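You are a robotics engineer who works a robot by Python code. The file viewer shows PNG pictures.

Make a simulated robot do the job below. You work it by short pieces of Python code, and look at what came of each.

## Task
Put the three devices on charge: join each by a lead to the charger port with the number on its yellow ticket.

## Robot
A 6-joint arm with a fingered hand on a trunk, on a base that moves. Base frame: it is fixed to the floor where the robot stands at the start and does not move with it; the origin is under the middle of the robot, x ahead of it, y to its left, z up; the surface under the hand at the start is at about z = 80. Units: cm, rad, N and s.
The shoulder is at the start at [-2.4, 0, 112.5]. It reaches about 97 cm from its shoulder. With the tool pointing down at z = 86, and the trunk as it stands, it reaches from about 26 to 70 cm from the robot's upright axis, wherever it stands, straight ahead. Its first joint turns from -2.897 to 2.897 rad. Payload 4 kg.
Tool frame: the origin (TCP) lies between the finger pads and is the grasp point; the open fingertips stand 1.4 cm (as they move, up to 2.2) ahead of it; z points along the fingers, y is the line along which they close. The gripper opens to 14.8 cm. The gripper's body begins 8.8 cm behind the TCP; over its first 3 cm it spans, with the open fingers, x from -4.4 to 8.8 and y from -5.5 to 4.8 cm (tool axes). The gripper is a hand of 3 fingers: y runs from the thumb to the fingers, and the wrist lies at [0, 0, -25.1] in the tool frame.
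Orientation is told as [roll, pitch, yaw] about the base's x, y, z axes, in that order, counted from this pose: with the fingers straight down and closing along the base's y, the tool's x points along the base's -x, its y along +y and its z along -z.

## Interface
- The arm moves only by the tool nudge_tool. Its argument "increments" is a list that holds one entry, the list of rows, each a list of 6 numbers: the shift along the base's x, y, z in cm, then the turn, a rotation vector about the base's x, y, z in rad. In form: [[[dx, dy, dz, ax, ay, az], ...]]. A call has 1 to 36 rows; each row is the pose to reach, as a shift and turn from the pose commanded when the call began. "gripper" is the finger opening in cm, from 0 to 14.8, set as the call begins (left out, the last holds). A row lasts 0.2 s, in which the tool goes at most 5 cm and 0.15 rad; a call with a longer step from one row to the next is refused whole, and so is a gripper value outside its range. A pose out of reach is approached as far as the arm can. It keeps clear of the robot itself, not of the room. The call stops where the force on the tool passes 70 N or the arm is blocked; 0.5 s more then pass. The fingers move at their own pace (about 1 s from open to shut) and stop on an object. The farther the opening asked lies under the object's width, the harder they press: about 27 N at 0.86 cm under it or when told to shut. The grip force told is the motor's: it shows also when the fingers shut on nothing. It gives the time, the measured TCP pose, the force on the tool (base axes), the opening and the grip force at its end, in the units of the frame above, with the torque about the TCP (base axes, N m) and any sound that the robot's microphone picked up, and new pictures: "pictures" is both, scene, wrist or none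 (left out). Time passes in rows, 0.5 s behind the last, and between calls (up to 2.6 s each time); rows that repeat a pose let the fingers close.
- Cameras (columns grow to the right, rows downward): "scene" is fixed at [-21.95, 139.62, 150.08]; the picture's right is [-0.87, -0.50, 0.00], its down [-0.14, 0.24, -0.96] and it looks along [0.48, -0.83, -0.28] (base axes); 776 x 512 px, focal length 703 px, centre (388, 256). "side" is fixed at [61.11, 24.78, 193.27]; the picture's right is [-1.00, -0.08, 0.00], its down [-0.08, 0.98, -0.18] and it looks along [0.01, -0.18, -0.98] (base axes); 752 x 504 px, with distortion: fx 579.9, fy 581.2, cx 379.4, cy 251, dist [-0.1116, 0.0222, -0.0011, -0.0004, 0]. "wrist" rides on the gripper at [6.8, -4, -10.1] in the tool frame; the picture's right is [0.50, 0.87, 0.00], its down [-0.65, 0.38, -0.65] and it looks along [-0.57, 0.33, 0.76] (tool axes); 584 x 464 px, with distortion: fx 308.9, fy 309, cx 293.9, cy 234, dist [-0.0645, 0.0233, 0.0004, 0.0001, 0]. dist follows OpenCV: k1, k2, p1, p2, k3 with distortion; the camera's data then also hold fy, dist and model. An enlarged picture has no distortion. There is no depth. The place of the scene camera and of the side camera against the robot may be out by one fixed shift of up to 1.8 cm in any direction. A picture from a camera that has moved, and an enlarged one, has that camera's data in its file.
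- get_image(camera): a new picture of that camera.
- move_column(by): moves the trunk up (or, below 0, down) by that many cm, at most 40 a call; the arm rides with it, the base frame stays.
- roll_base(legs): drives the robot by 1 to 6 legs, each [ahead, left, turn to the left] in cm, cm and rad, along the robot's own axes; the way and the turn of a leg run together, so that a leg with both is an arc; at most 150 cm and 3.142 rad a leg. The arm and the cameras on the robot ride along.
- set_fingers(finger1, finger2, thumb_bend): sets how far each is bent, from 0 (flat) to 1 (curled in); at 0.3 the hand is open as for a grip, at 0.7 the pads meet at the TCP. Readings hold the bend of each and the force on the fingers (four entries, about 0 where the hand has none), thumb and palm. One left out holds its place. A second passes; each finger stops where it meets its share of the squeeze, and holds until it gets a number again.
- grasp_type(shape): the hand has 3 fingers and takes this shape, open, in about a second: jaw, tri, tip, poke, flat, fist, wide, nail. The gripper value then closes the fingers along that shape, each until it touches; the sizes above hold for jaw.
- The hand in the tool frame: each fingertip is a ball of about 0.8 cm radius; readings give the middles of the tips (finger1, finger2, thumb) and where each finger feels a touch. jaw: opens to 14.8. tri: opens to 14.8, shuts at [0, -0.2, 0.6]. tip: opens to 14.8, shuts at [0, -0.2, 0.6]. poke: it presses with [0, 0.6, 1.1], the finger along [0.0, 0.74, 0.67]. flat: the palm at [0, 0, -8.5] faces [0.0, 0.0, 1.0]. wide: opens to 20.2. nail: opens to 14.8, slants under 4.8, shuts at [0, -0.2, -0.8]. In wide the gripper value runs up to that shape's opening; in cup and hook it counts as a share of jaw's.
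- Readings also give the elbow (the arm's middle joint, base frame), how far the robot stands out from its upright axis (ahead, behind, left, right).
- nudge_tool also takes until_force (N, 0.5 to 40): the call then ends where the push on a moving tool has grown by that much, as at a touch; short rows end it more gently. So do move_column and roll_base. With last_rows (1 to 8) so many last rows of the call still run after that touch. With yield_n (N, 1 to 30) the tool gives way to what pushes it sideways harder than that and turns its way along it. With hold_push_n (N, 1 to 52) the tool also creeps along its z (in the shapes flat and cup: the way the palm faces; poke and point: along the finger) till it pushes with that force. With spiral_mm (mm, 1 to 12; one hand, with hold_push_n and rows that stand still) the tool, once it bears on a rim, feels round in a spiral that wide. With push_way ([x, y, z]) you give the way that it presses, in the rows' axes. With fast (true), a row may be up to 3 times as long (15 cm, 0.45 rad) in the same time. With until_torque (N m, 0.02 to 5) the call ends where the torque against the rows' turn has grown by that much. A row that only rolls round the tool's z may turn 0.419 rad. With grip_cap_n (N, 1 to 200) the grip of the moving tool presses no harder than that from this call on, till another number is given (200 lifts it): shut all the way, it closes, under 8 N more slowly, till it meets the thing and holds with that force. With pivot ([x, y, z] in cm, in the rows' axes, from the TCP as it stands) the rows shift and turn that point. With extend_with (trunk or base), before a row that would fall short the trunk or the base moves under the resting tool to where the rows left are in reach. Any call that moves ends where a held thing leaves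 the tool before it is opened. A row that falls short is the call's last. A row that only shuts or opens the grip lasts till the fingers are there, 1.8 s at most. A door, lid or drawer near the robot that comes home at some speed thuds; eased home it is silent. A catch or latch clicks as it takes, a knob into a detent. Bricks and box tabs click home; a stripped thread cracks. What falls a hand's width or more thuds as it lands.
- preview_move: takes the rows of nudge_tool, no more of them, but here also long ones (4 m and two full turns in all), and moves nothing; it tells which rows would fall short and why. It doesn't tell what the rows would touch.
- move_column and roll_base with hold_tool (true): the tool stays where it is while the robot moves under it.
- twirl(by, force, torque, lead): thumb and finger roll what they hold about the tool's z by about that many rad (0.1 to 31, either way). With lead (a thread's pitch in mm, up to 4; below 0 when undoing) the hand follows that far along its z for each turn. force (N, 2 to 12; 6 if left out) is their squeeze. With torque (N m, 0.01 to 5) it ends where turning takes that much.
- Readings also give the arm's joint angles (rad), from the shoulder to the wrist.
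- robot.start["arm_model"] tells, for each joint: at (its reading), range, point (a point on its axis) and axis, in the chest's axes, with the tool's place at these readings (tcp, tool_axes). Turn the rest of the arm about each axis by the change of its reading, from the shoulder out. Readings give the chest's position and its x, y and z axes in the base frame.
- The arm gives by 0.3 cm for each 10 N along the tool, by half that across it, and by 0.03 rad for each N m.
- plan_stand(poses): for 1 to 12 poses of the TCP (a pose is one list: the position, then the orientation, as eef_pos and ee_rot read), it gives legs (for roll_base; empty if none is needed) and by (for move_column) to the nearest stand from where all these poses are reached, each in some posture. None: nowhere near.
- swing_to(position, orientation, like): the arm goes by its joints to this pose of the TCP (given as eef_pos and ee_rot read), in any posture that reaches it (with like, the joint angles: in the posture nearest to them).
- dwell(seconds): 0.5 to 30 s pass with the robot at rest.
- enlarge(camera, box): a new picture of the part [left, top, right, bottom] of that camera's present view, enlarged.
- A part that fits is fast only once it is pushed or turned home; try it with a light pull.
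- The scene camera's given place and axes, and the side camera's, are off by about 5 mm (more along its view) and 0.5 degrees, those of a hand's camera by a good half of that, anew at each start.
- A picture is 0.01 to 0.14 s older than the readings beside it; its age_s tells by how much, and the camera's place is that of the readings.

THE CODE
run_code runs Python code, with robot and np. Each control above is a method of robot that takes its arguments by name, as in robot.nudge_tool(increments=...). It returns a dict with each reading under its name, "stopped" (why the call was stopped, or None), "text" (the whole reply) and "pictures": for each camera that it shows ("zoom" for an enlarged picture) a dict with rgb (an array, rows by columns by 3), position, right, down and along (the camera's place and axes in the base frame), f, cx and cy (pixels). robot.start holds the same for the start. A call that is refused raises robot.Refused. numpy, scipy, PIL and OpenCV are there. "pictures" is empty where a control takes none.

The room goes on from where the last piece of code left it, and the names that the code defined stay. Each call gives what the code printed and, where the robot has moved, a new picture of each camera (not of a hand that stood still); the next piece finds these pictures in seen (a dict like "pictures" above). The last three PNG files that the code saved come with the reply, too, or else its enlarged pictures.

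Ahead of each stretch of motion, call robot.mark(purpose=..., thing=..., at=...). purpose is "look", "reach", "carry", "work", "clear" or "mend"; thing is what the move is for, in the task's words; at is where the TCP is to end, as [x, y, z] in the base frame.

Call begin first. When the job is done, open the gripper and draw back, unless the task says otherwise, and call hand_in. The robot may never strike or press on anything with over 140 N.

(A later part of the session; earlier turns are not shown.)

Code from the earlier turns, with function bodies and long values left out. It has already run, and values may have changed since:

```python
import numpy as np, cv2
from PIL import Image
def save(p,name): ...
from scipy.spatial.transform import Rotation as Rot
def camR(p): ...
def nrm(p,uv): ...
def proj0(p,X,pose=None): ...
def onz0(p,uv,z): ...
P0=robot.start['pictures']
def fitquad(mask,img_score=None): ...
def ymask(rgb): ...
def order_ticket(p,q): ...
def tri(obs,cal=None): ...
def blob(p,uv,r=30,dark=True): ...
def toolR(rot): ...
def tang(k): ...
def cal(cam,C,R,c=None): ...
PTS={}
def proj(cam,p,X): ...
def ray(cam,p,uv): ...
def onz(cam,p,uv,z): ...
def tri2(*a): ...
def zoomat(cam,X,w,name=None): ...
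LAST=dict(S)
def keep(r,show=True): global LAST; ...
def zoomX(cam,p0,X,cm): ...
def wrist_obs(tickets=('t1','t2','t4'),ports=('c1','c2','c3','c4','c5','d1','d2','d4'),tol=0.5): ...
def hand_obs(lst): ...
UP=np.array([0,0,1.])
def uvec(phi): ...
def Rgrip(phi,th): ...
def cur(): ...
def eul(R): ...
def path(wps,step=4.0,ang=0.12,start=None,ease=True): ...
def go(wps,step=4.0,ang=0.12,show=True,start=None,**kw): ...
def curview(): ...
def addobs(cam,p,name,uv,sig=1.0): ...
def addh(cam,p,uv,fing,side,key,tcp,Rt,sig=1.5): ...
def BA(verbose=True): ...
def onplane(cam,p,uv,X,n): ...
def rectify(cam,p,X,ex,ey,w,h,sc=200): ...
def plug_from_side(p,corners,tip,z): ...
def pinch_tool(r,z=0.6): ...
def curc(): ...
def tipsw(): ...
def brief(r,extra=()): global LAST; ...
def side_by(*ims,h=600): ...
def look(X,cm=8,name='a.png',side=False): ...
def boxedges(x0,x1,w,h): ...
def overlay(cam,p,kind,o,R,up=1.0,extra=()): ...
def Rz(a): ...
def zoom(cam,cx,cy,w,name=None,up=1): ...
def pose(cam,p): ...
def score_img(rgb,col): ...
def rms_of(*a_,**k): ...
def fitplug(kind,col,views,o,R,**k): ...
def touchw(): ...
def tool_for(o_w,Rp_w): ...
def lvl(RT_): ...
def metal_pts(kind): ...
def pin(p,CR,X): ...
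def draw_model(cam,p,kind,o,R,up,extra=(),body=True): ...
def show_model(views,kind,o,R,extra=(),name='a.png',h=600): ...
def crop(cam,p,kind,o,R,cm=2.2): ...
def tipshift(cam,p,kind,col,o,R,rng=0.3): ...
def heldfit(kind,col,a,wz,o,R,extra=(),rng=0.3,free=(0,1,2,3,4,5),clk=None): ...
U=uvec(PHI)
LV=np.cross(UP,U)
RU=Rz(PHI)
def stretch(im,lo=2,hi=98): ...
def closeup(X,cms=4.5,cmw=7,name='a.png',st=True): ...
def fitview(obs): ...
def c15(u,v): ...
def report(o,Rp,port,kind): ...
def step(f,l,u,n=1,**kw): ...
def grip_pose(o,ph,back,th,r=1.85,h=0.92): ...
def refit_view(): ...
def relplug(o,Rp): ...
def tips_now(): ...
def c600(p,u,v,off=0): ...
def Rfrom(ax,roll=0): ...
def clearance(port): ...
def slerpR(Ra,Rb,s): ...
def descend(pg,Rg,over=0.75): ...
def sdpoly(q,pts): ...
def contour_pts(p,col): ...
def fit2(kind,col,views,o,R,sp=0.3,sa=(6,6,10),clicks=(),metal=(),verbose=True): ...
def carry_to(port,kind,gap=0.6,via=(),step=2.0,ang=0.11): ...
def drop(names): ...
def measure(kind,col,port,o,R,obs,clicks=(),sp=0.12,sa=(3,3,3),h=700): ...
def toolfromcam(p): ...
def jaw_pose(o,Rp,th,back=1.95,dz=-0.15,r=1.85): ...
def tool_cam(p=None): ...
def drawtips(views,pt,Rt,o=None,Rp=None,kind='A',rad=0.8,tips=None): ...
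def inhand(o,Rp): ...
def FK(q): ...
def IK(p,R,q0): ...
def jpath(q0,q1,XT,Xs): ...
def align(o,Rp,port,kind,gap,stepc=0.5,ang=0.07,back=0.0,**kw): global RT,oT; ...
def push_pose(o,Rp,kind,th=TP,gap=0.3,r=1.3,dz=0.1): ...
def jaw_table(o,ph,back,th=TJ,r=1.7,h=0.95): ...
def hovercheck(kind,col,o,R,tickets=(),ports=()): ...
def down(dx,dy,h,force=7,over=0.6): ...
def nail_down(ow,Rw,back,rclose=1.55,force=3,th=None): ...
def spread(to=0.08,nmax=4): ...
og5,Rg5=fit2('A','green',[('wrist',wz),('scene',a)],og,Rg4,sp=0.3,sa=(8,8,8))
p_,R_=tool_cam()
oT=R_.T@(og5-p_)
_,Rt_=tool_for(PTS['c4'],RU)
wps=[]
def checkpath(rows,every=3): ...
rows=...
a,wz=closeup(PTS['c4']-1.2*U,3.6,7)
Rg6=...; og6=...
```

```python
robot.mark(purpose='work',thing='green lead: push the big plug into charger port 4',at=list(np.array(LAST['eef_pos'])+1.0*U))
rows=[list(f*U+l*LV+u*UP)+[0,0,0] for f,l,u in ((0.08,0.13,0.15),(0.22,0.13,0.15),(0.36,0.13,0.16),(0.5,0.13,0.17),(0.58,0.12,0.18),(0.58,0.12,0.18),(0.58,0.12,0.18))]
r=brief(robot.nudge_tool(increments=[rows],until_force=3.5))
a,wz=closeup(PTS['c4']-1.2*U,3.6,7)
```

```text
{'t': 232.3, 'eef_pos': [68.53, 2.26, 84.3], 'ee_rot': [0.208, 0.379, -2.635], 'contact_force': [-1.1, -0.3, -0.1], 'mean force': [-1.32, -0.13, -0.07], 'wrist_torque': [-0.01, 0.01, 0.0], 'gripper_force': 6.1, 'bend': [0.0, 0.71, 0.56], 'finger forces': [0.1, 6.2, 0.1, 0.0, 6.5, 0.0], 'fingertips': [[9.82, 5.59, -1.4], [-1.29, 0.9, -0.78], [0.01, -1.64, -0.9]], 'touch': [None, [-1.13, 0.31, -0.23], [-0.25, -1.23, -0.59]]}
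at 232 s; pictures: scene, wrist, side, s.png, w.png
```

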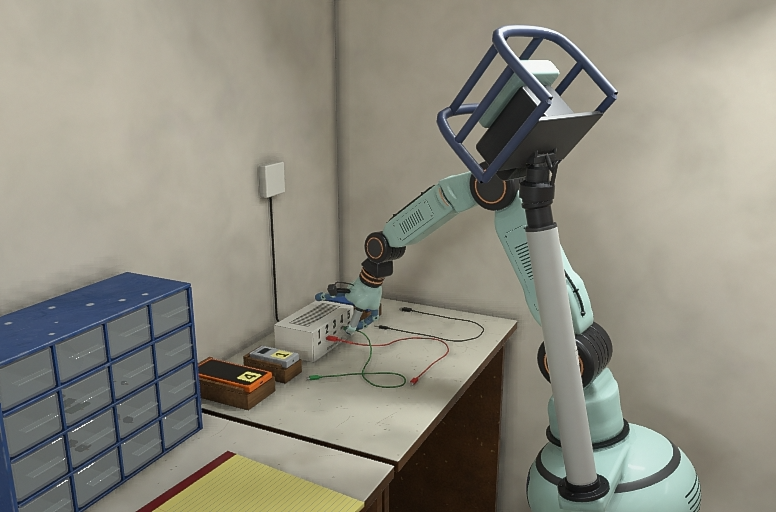

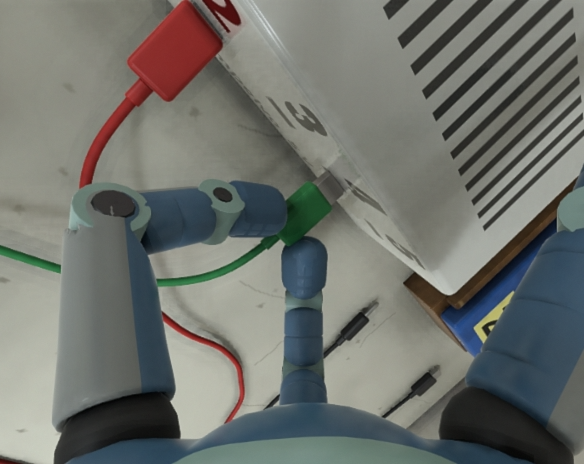

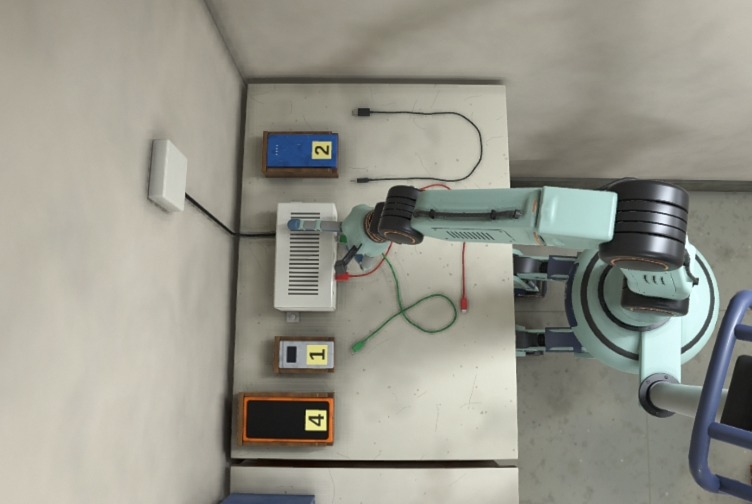

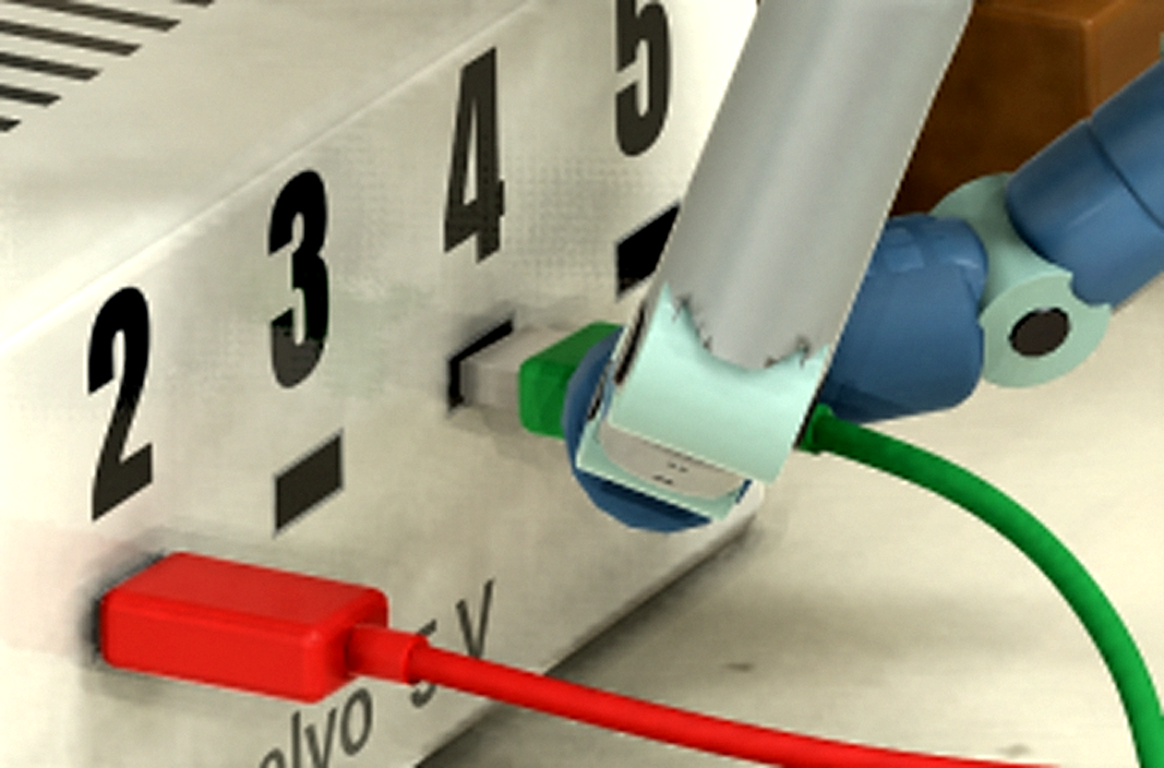

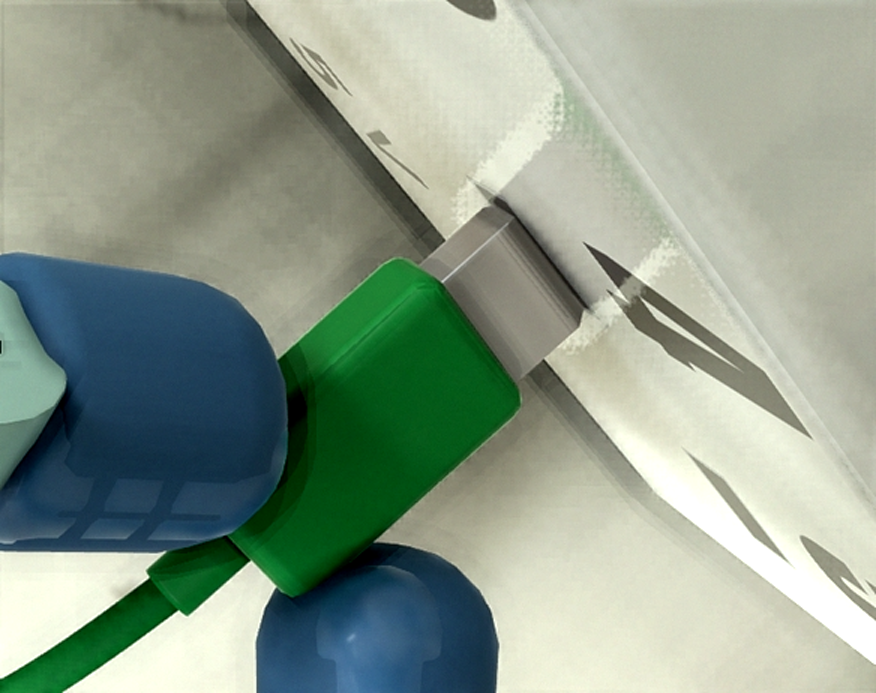

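```python
og7,Rg7=measure('A','green','c4',PTS['c4']-0.8*U,RU,[(wz,PTS['c4'],c15(531,247)),(wz,PTS['c5'],c15(737,506))],clicks=[('scene',a,(-3.3,0,0),c15(822,428))],sa=(4,4,4),sp=0.2)
inhand(og7,Rg7)
Image.fromarray(cv2.resize(stretch(zoomX('scene',P0['scene'],PTS['c4']-0.3*U,2)['rgb'][156:356,260:520]),None,fx=4,fy=4,interpolation=cv2.INTER_CUBIC)).save('s.png')
```

```text
view e [ 0.057 -0.008  0.099 -0.    -0.    -0.   ] res [ 0.002 -0.009  0.     0.01 ]
plug o [69.701  2.334 84.159] rpy [1.4 1.3 0.9] sd [0.01 0.01 0.01] [1.8 0.5 0.7] n,rms [(28, 0.015), (100, 0.005)] clk [0. 0.]
tip rel. port (ahead,left,up) [ 0.083 -0.161 -0.035] angles rel [ 1.4  1.3 -3.4]
tips [[8.39, -0.61, 6.41], [-2.17, -1.4, 0.61], [-2.16, 1.46, 0.64]]
touch [[-2.03, -0.82, 0.04], [-2.07, 0.96, 0.36]]
hand rel [ -0.2 -26.   -3.8]
at 232 s; pictures: a.png, s.png
```

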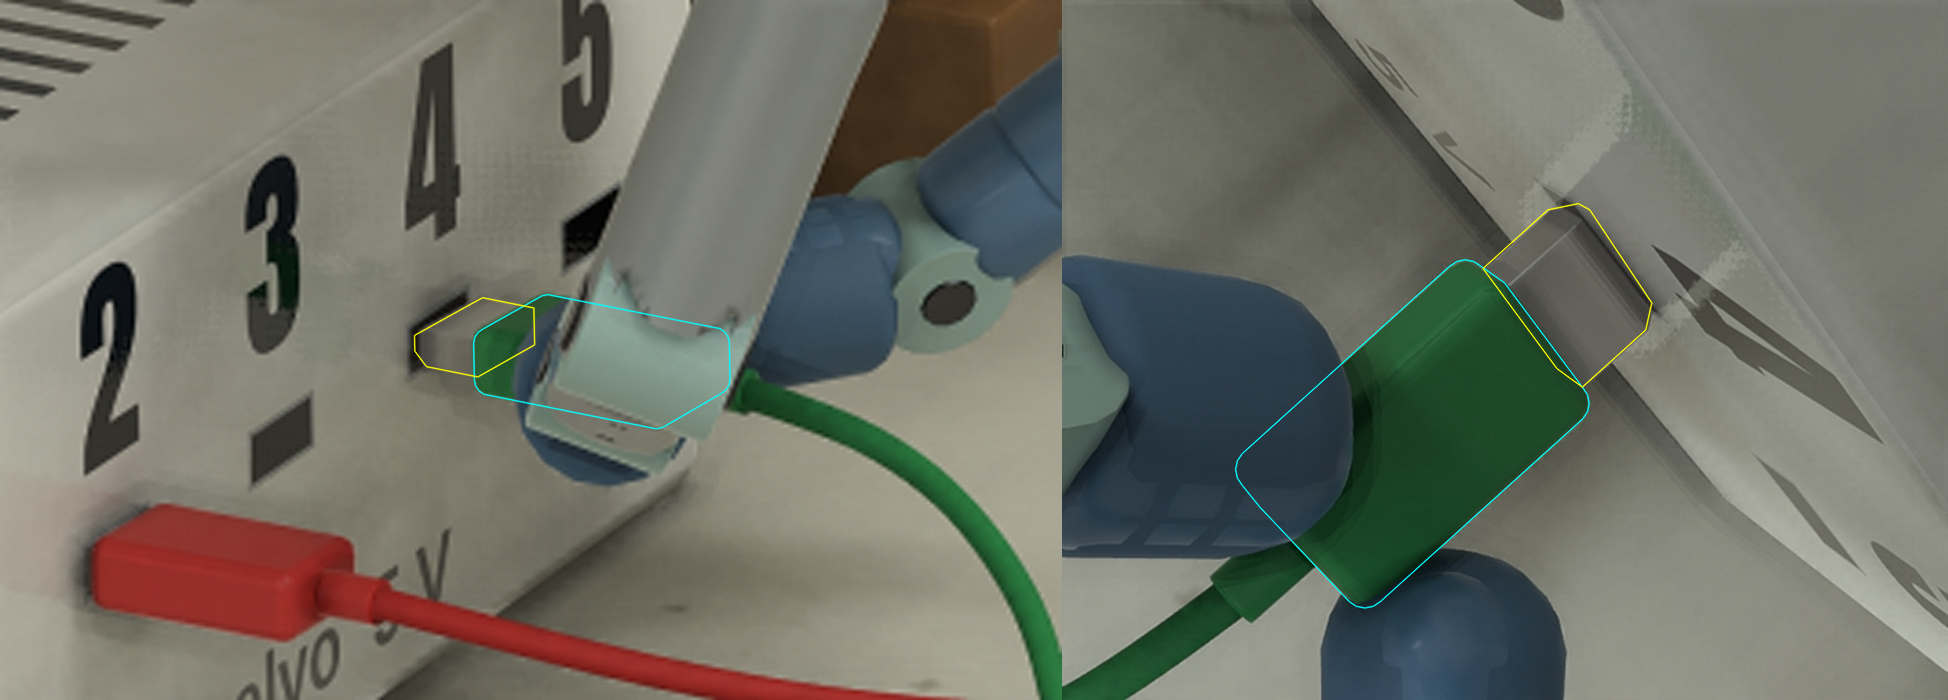

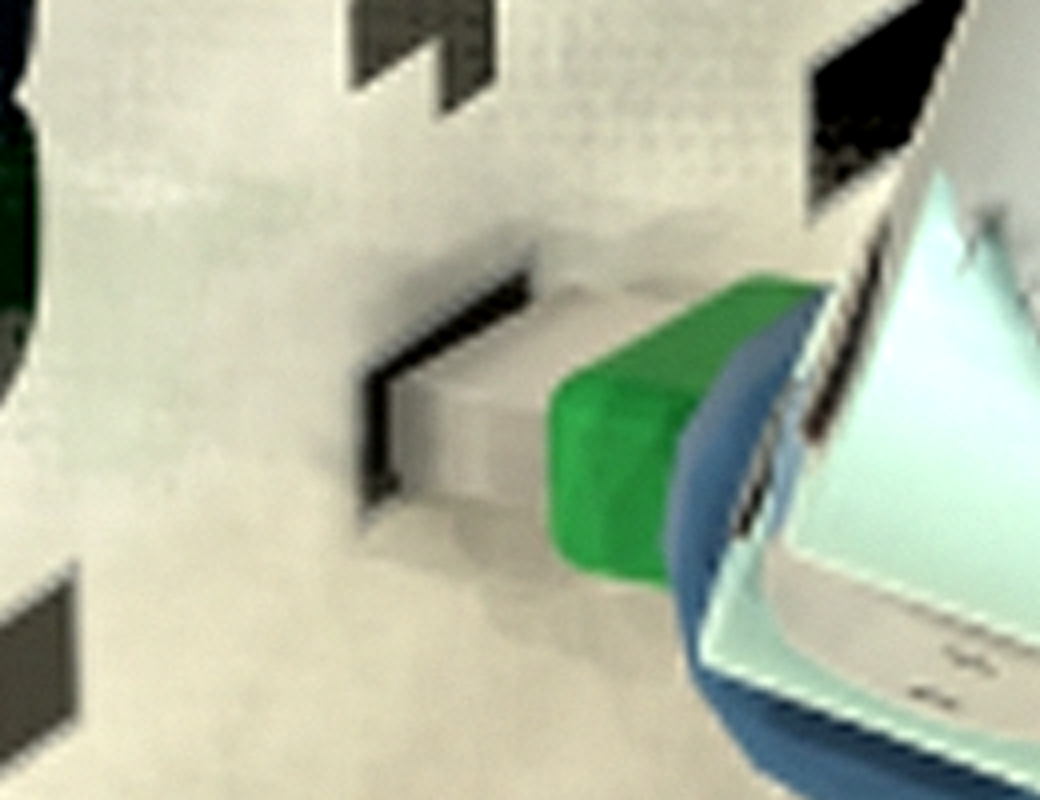

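```python
rows=[list(f*U+l*LV+u*UP)+[0,0,0] for f,l,u in ((-0.06,0.1,0.01),(-0.06,0.17,0.02),(0.05,0.17,0.02),(0.15,0.16,0.03),(0.15,0.16,0.03),(0.15,0.16,0.03))]
r=brief(robot.nudge_tool(increments=[rows],until_force=3.5))
a,wz=closeup(PTS['c4']-1.2*U,3.6,7)
```

```text
{'t': 234.0, 'eef_pos': [68.48, 2.39, 84.53], 'ee_rot': [0.208, 0.379, -2.635], 'contact_force': [-2.0, 0.7, -0.2], 'mean force': [-3.36, 0.75, 0.14], 'wrist_torque': [0.0, 0.03, -0.03], 'gripper_force': 6.2, 'bend': [0.0, 0.71, 0.56], 'finger forces': [0.0, 5.8, 0.0, 0.0, 6.1, 0.0], 'fingertips': [[9.82, 5.59, -1.4], [-1.31, 0.82, -0.73], [0.01, -1.64, -0.9]], 'touch': [None, [-1.06, 0.1, -0.21], [-0.39, -1.18, -0.51]], 'stopped': "stopped in row 6: the force on the tool changed by as much as was asked; the commanded pose now lies on the row's line, as far along as the tool got"}
at 234 s; pictures: scene, wrist, side, s.png, w.png
```

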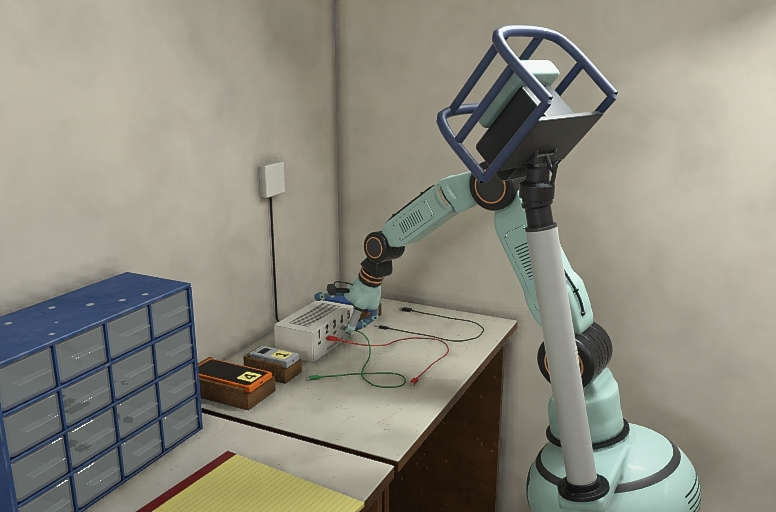

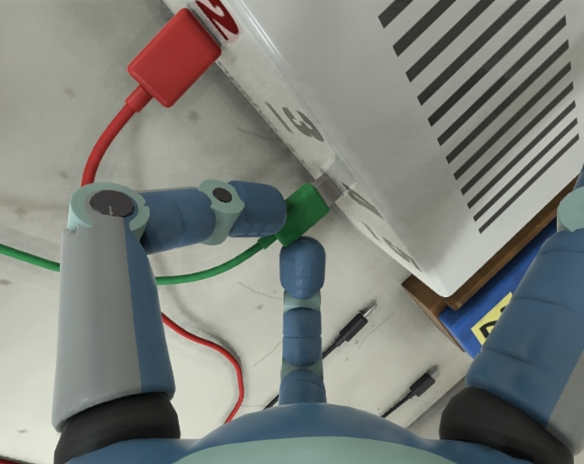

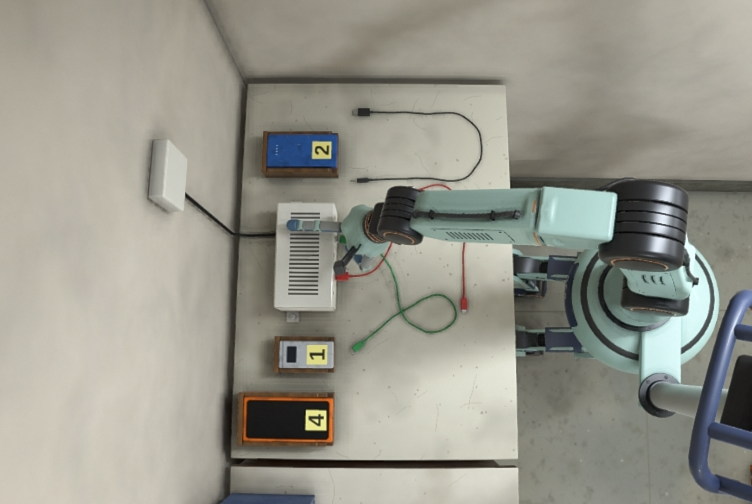

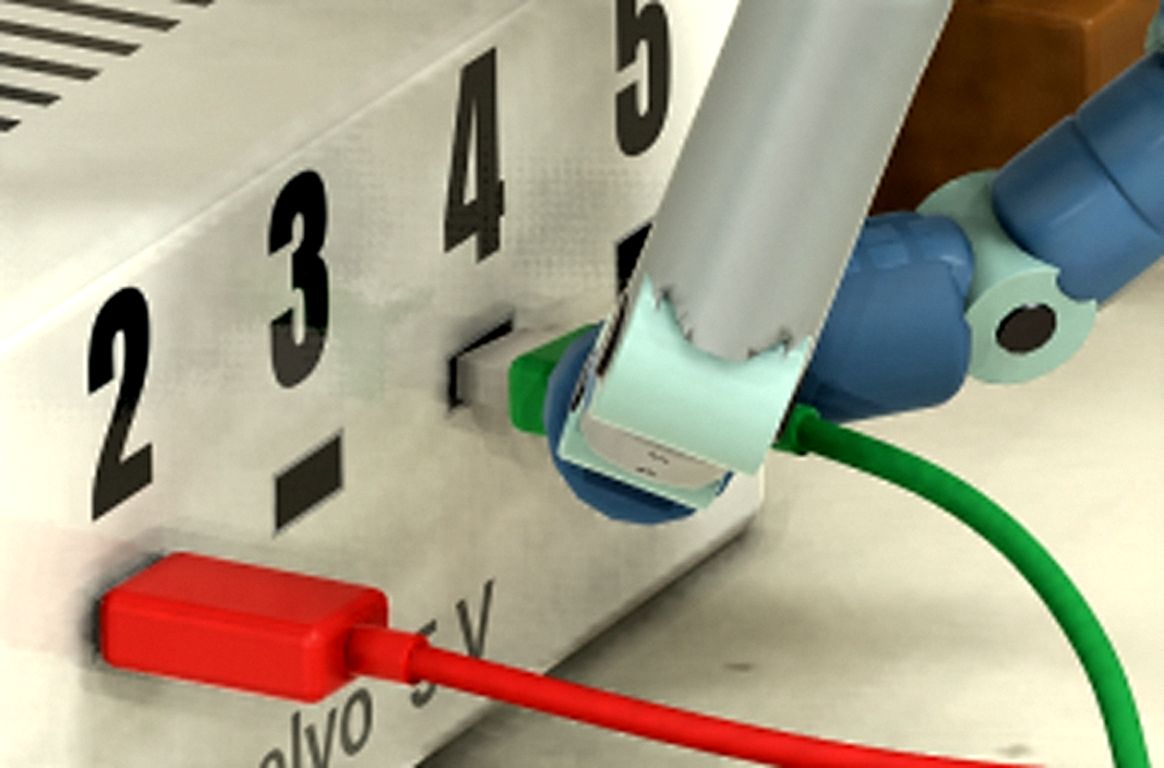

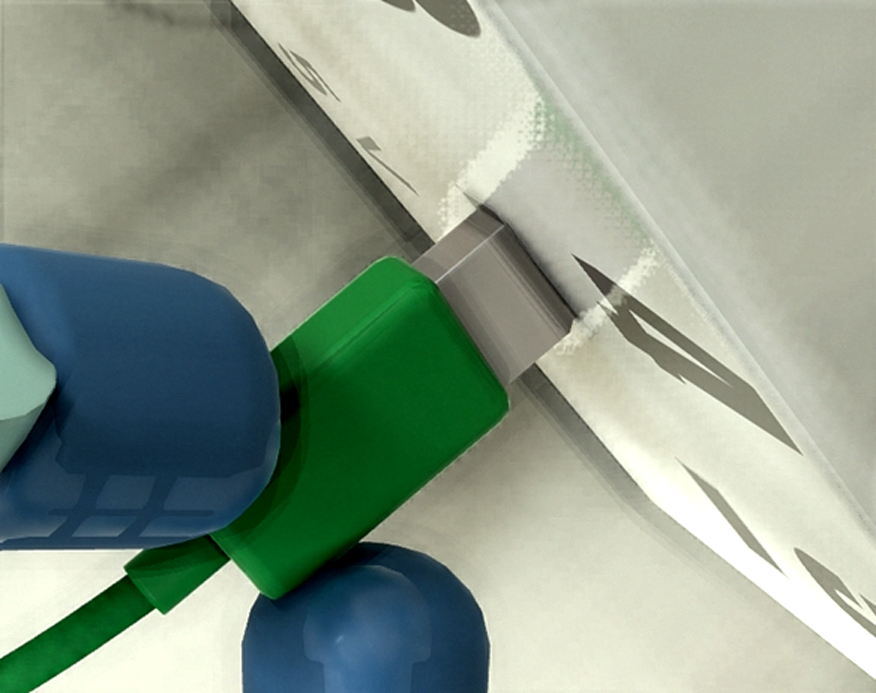

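```python
p_,R_=tool_cam(); piv=PTS['c4']-p_
rows=[list(-0.2*U)+[0,0,0.01],list(-0.38*U)+[0,0,0.03],list(-0.42*U)+[0,0,0.05]]
r=brief(robot.nudge_tool(increments=[rows],pivot=list(piv)))
a,wz=closeup(PTS['c4']-1.2*U,3.6,7)
```

```text
{'t': 234.9, 'eef_pos': [68.31, 2.31, 84.49], 'ee_rot': [0.209, 0.38, -2.591], 'contact_force': [-0.2, 0.3, -0.3], 'wrist_torque': [0.0, 0.02, -0.01], 'gripper_force': 5.6, 'bend': [0.0, 0.71, 0.56], 'finger forces': [0.0, 5.6, 0.0, 0.0, 5.9, 0.0], 'fingertips': [[9.82, 5.59, -1.4], [-1.35, 0.81, -0.86], [0.01, -1.64, -0.9]], 'touch': [None, [-1.16, 0.16, -0.21], [-0.37, -1.19, -0.46]]}
at 235 s; pictures: scene, wrist, side, s.png, w.png
```

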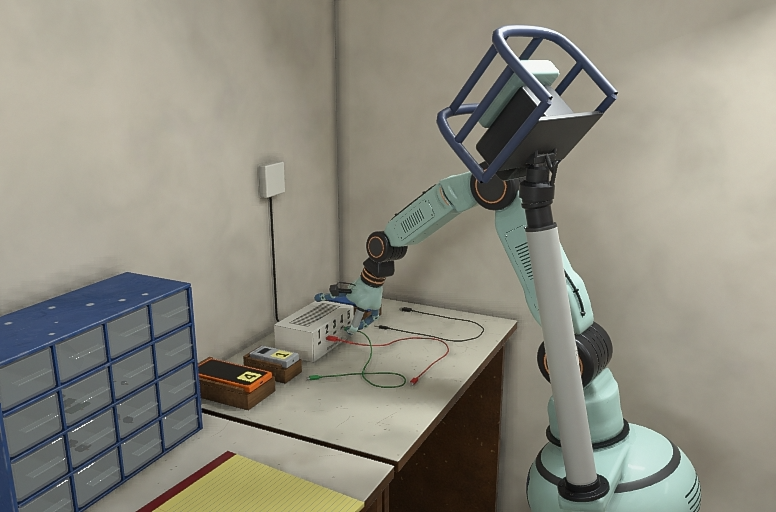

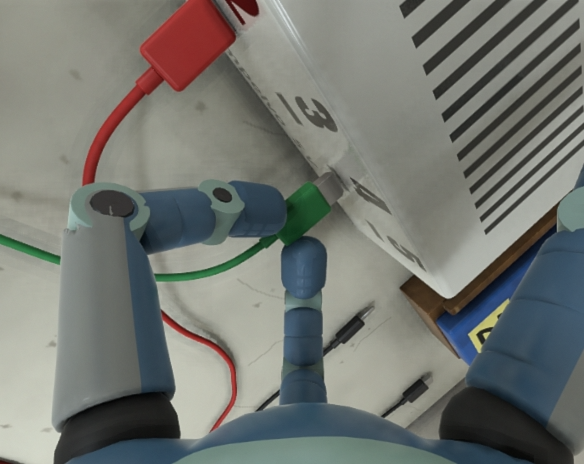

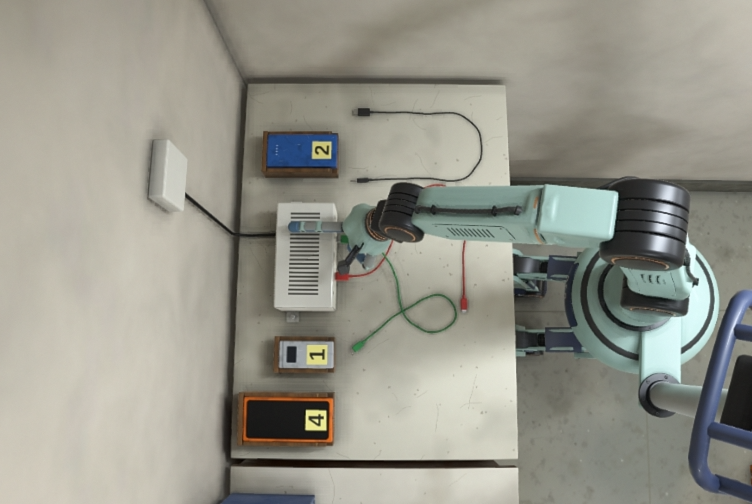

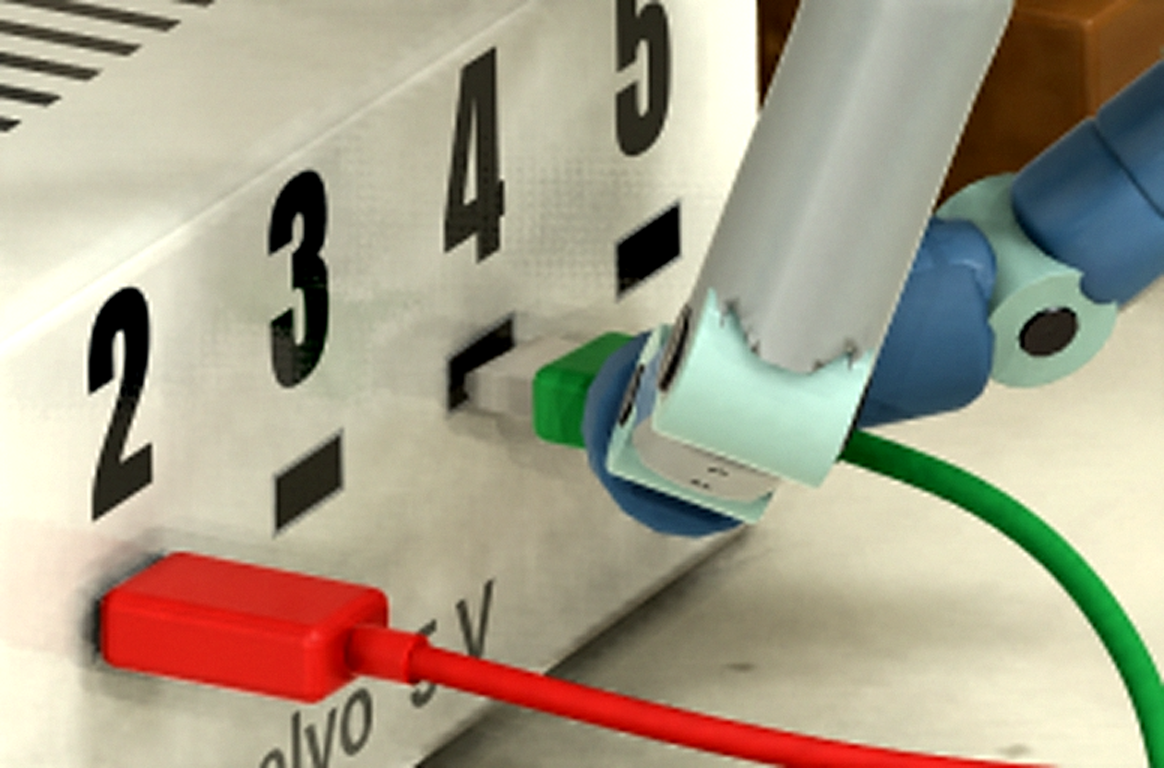

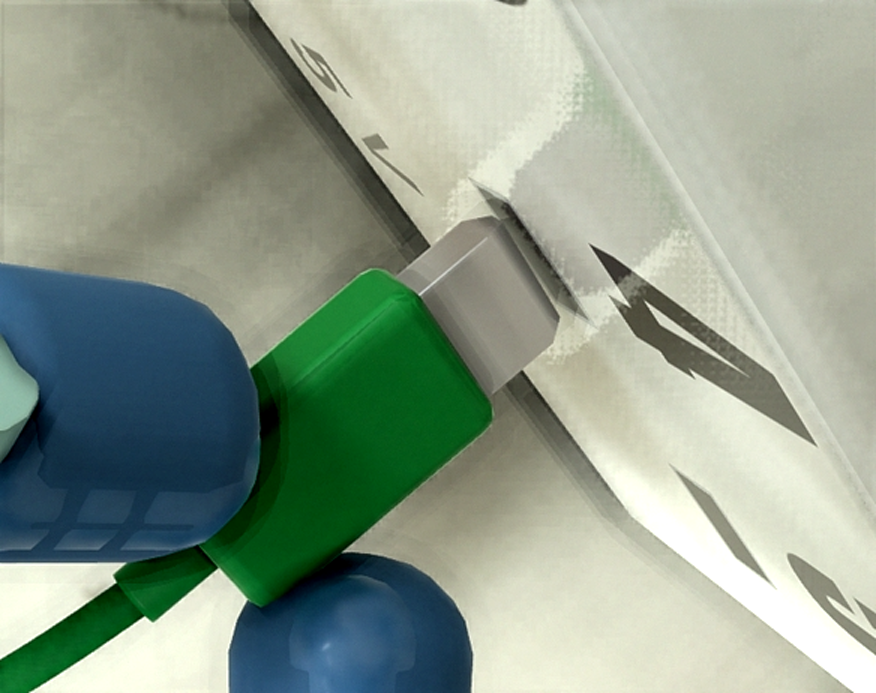

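```python
og8,Rg8=measure('A','green','c4',PTS['c4']-1.0*U,RU,[(wz,PTS['c4'],c15(532.5,252.5)),(wz,PTS['c5'],c15(722,525.5))],sa=(3,2,4),sp=0.2)
inhand(og8,Rg8)
```

```text
view e [ 0.085 -0.026  0.057 -0.    -0.    -0.   ] res [ 0.002 -0.002  0.     0.002]
plug o [69.505  2.38  84.113] rpy [ 2.3 -0.1  2.5] sd [0.01 0.02 0.03] [1.6 1.7 1.3] n,rms [(28, 0.007), (103, 0.004)] clk []
tip rel. port (ahead,left,up) [-0.108 -0.077 -0.059] angles rel [ 2.3 -0.1 -1.8]
tips [[8.56, -0.29, 6.24], [-2.24, -1.29, 0.74], [-2.15, 1.51, 0.7]]
touch [[-2.08, -0.66, 0.07], [-2.1, 0.91, 0.27]]
hand rel [ -1.4 -24.7  -2.4]
at 235 s; pictures: a.png
```

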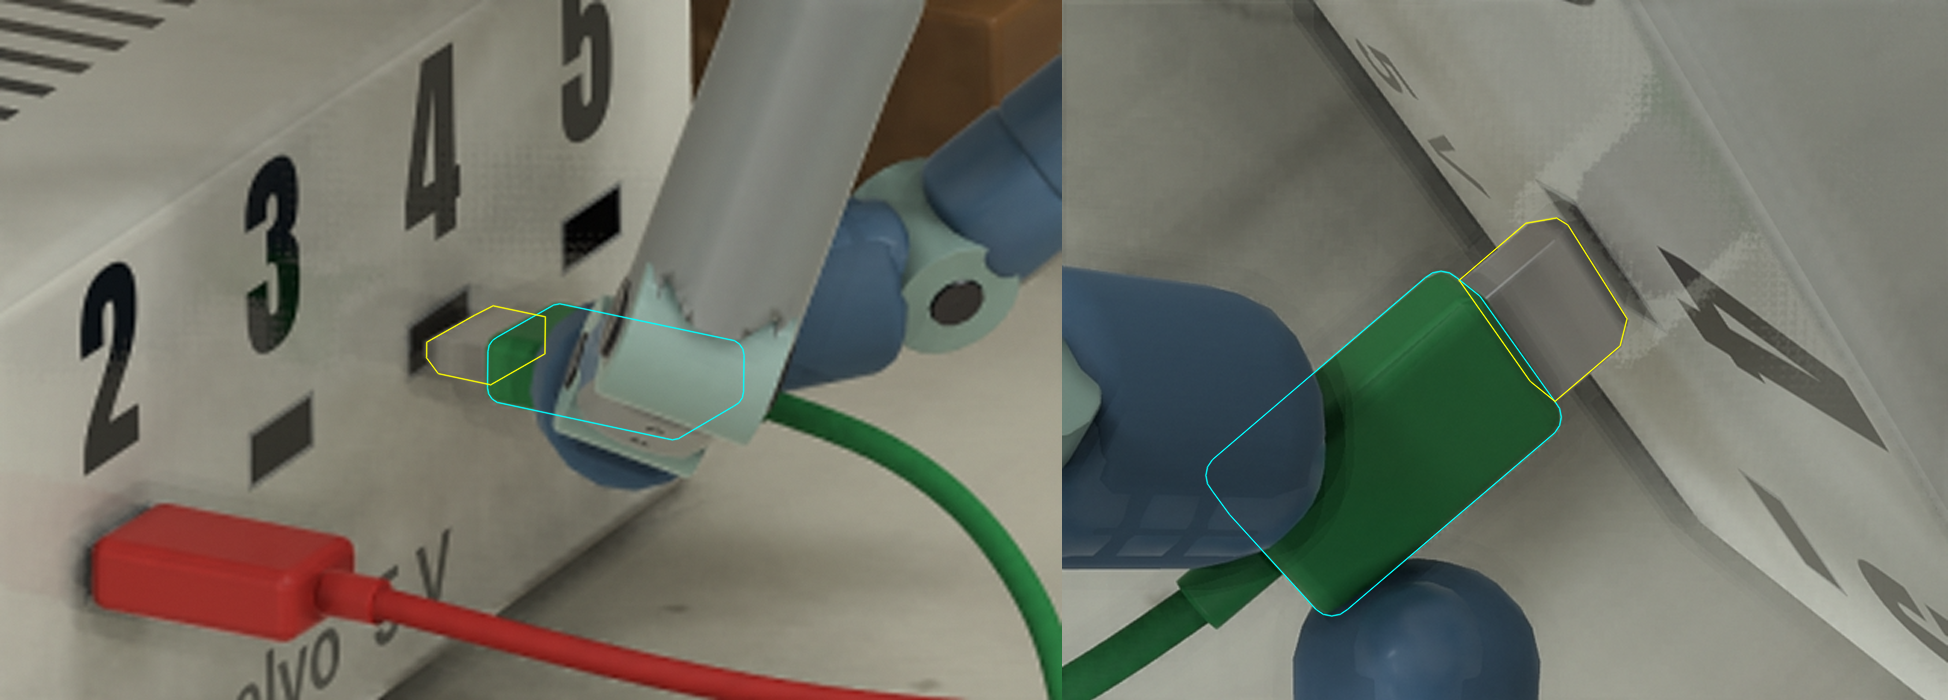

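```python
rows=[list(f*U+l*LV+u*UP)+[0,0,0] for f,l,u in ((0.0,0.11,0.06),(0.03,0.11,0.06),(0.13,0.11,0.06),(0.24,0.11,0.06),(0.24,0.11,0.06))]
r=brief(robot.nudge_tool(increments=[rows],until_force=2.5))
a,wz=closeup(PTS['c4']-1.2*U,3.6,7)
```

```text
{'t': 236.0, 'eef_pos': [68.34, 2.43, 84.49], 'ee_rot': [0.209, 0.38, -2.591], 'contact_force': [-0.6, -0.3, -1.0], 'wrist_torque': [-0.01, 0.05, 0.02], 'gripper_force': 5.8, 'bend': [0.0, 0.71, 0.56], 'finger forces': [0.1, 5.7, 0.0, 0.1, 5.8, 0.0], 'fingertips': [[9.82, 5.59, -1.4], [-1.35, 0.81, -0.86], [0.01, -1.64, -0.9]], 'touch': [None, [-1.16, 0.18, -0.18], [-0.41, -1.14, -0.53]]}
at 236 s; pictures: scene, wrist, side, s.png, w.png
```

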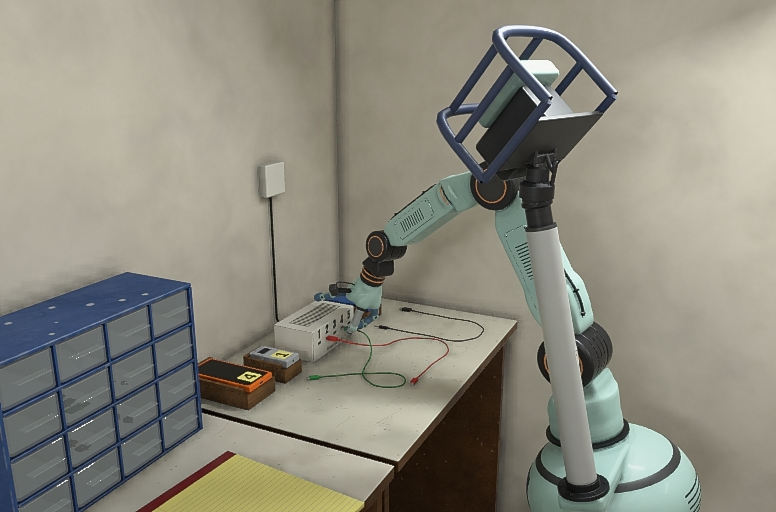

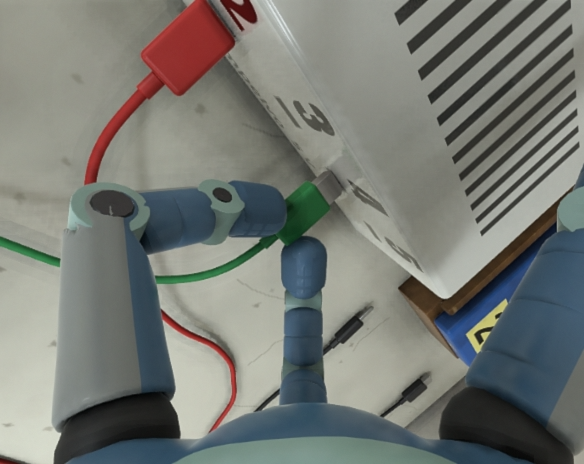

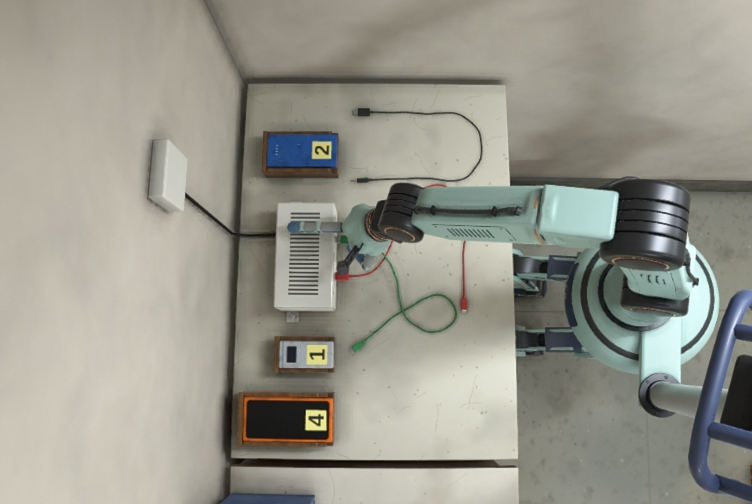

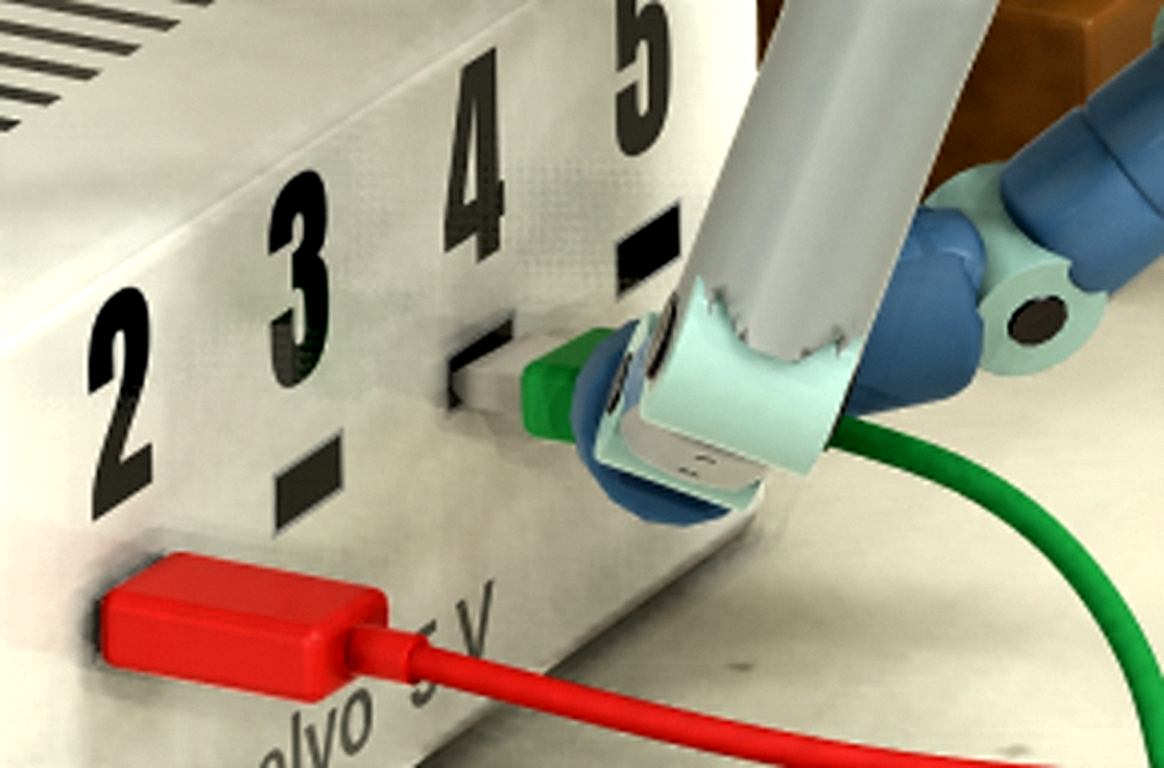

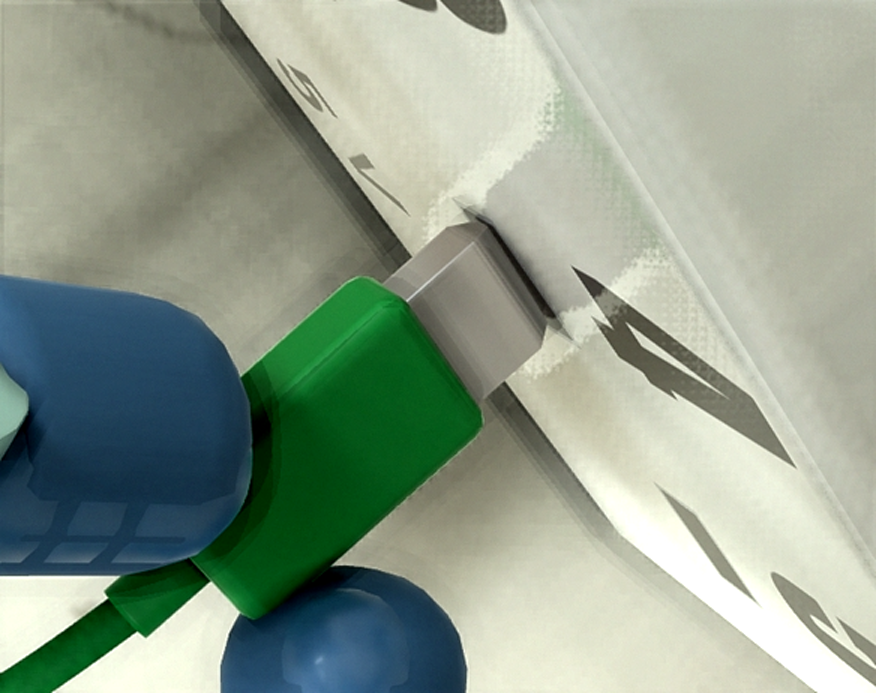

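```python
og9,Rg9=measure('A','green','c4',PTS['c4']-0.9*U,RU,[(wz,PTS['c4'],c15(515.5,271)),(wz,PTS['c5'],c15(706,542.5))],sa=(3,2,4),sp=0.2)
```

```text
view e [ 0.271  0.027  0.089 -0.    -0.     0.   ] res [ 0.    -0.004  0.005  0.   ]
plug o [69.57   2.472 84.179] rpy [2.3 0.3 3.5] sd [0.01 0.02 0.04] [1.7 1.7 1.3] n,rms [(26, 0.011), (103, 0.004)] clk []
tip rel. port (ahead,left,up) [-0.035  0.028  0.   ] angles rel [ 2.3  0.3 -0.7]
at 236 s; pictures: a.png
```

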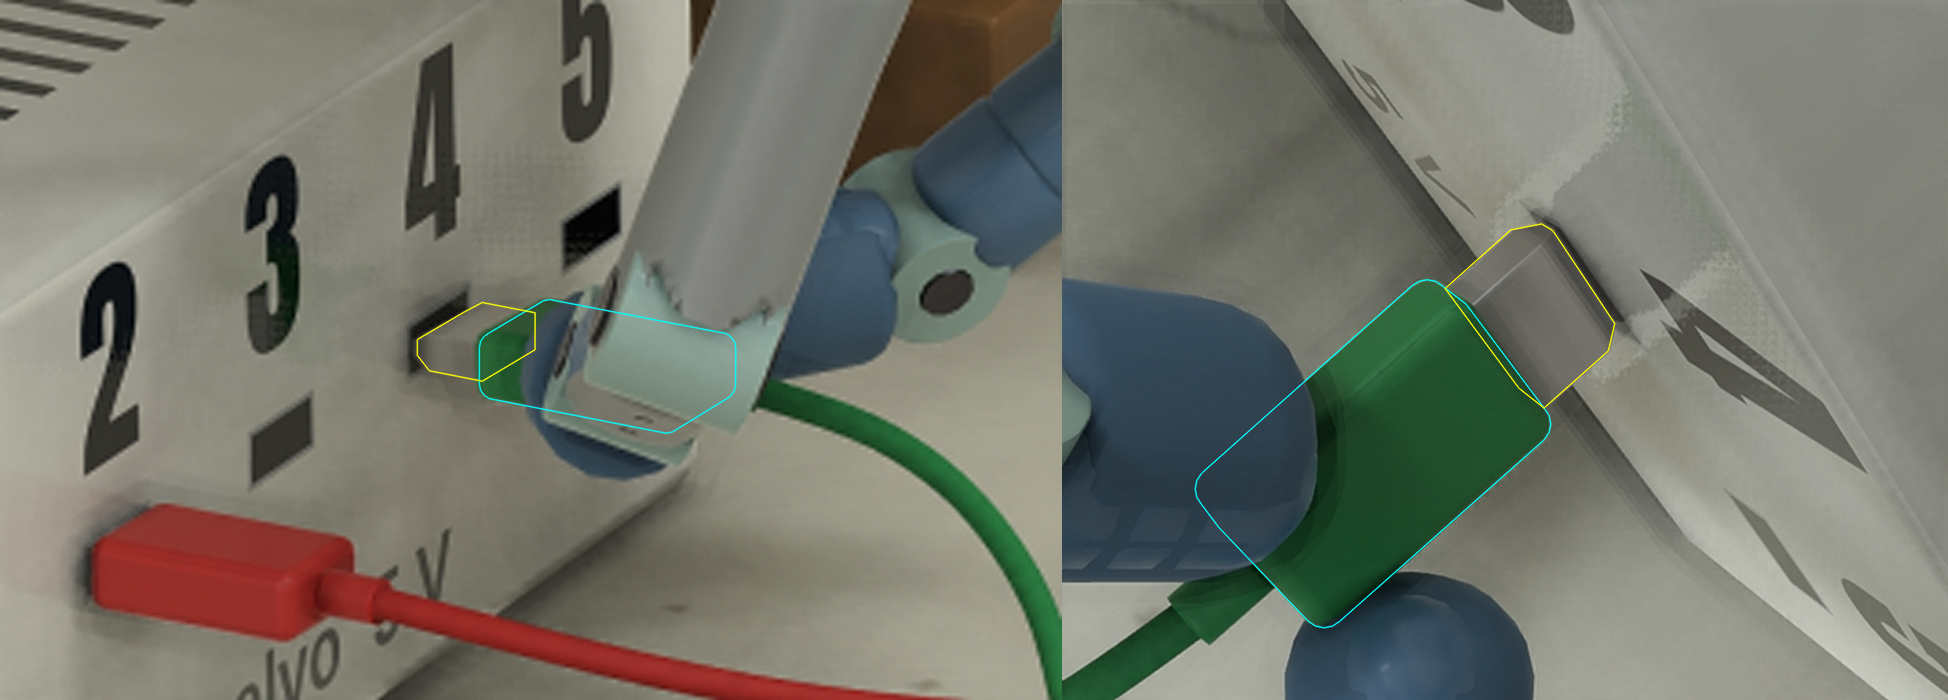

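```python
rows=[list(f*U+l*LV+u*UP)+[0,0,0] for f,l,u in ((0.13,0,0),(0.26,0,0),(0.38,-0.04,0.02),(0.5,-0.09,0.04),(0.6,-0.14,0.06),(0.6,-0.14,0.06),(0.6,-0.14,0.06))]
r=brief(robot.nudge_tool(increments=[rows],until_force=7))
a,wz=closeup(PTS['c4']-1.2*U,3.6,7)
```

```text
{'t': 237.6, 'eef_pos': [68.93, 2.32, 84.56], 'ee_rot': [0.209, 0.38, -2.591], 'contact_force': [-3.9, 1.2, -0.5], 'mean force': [-2.78, 0.09, -0.17], 'wrist_torque': [0.01, 0.01, -0.01], 'gripper_force': 6.1, 'bend': [0.0, 0.71, 0.56], 'finger forces': [0.1, 5.4, 0.0, 0.0, 5.7, 0.0], 'fingertips': [[9.82, 5.59, -1.4], [-1.24, 0.78, -0.81], [0.01, -1.64, -0.9]], 'touch': [None, [-1.07, 0.16, -0.12], [-0.31, -1.3, -0.27]]}
at 238 s; pictures: scene, wrist, side, s.png, w.png
```

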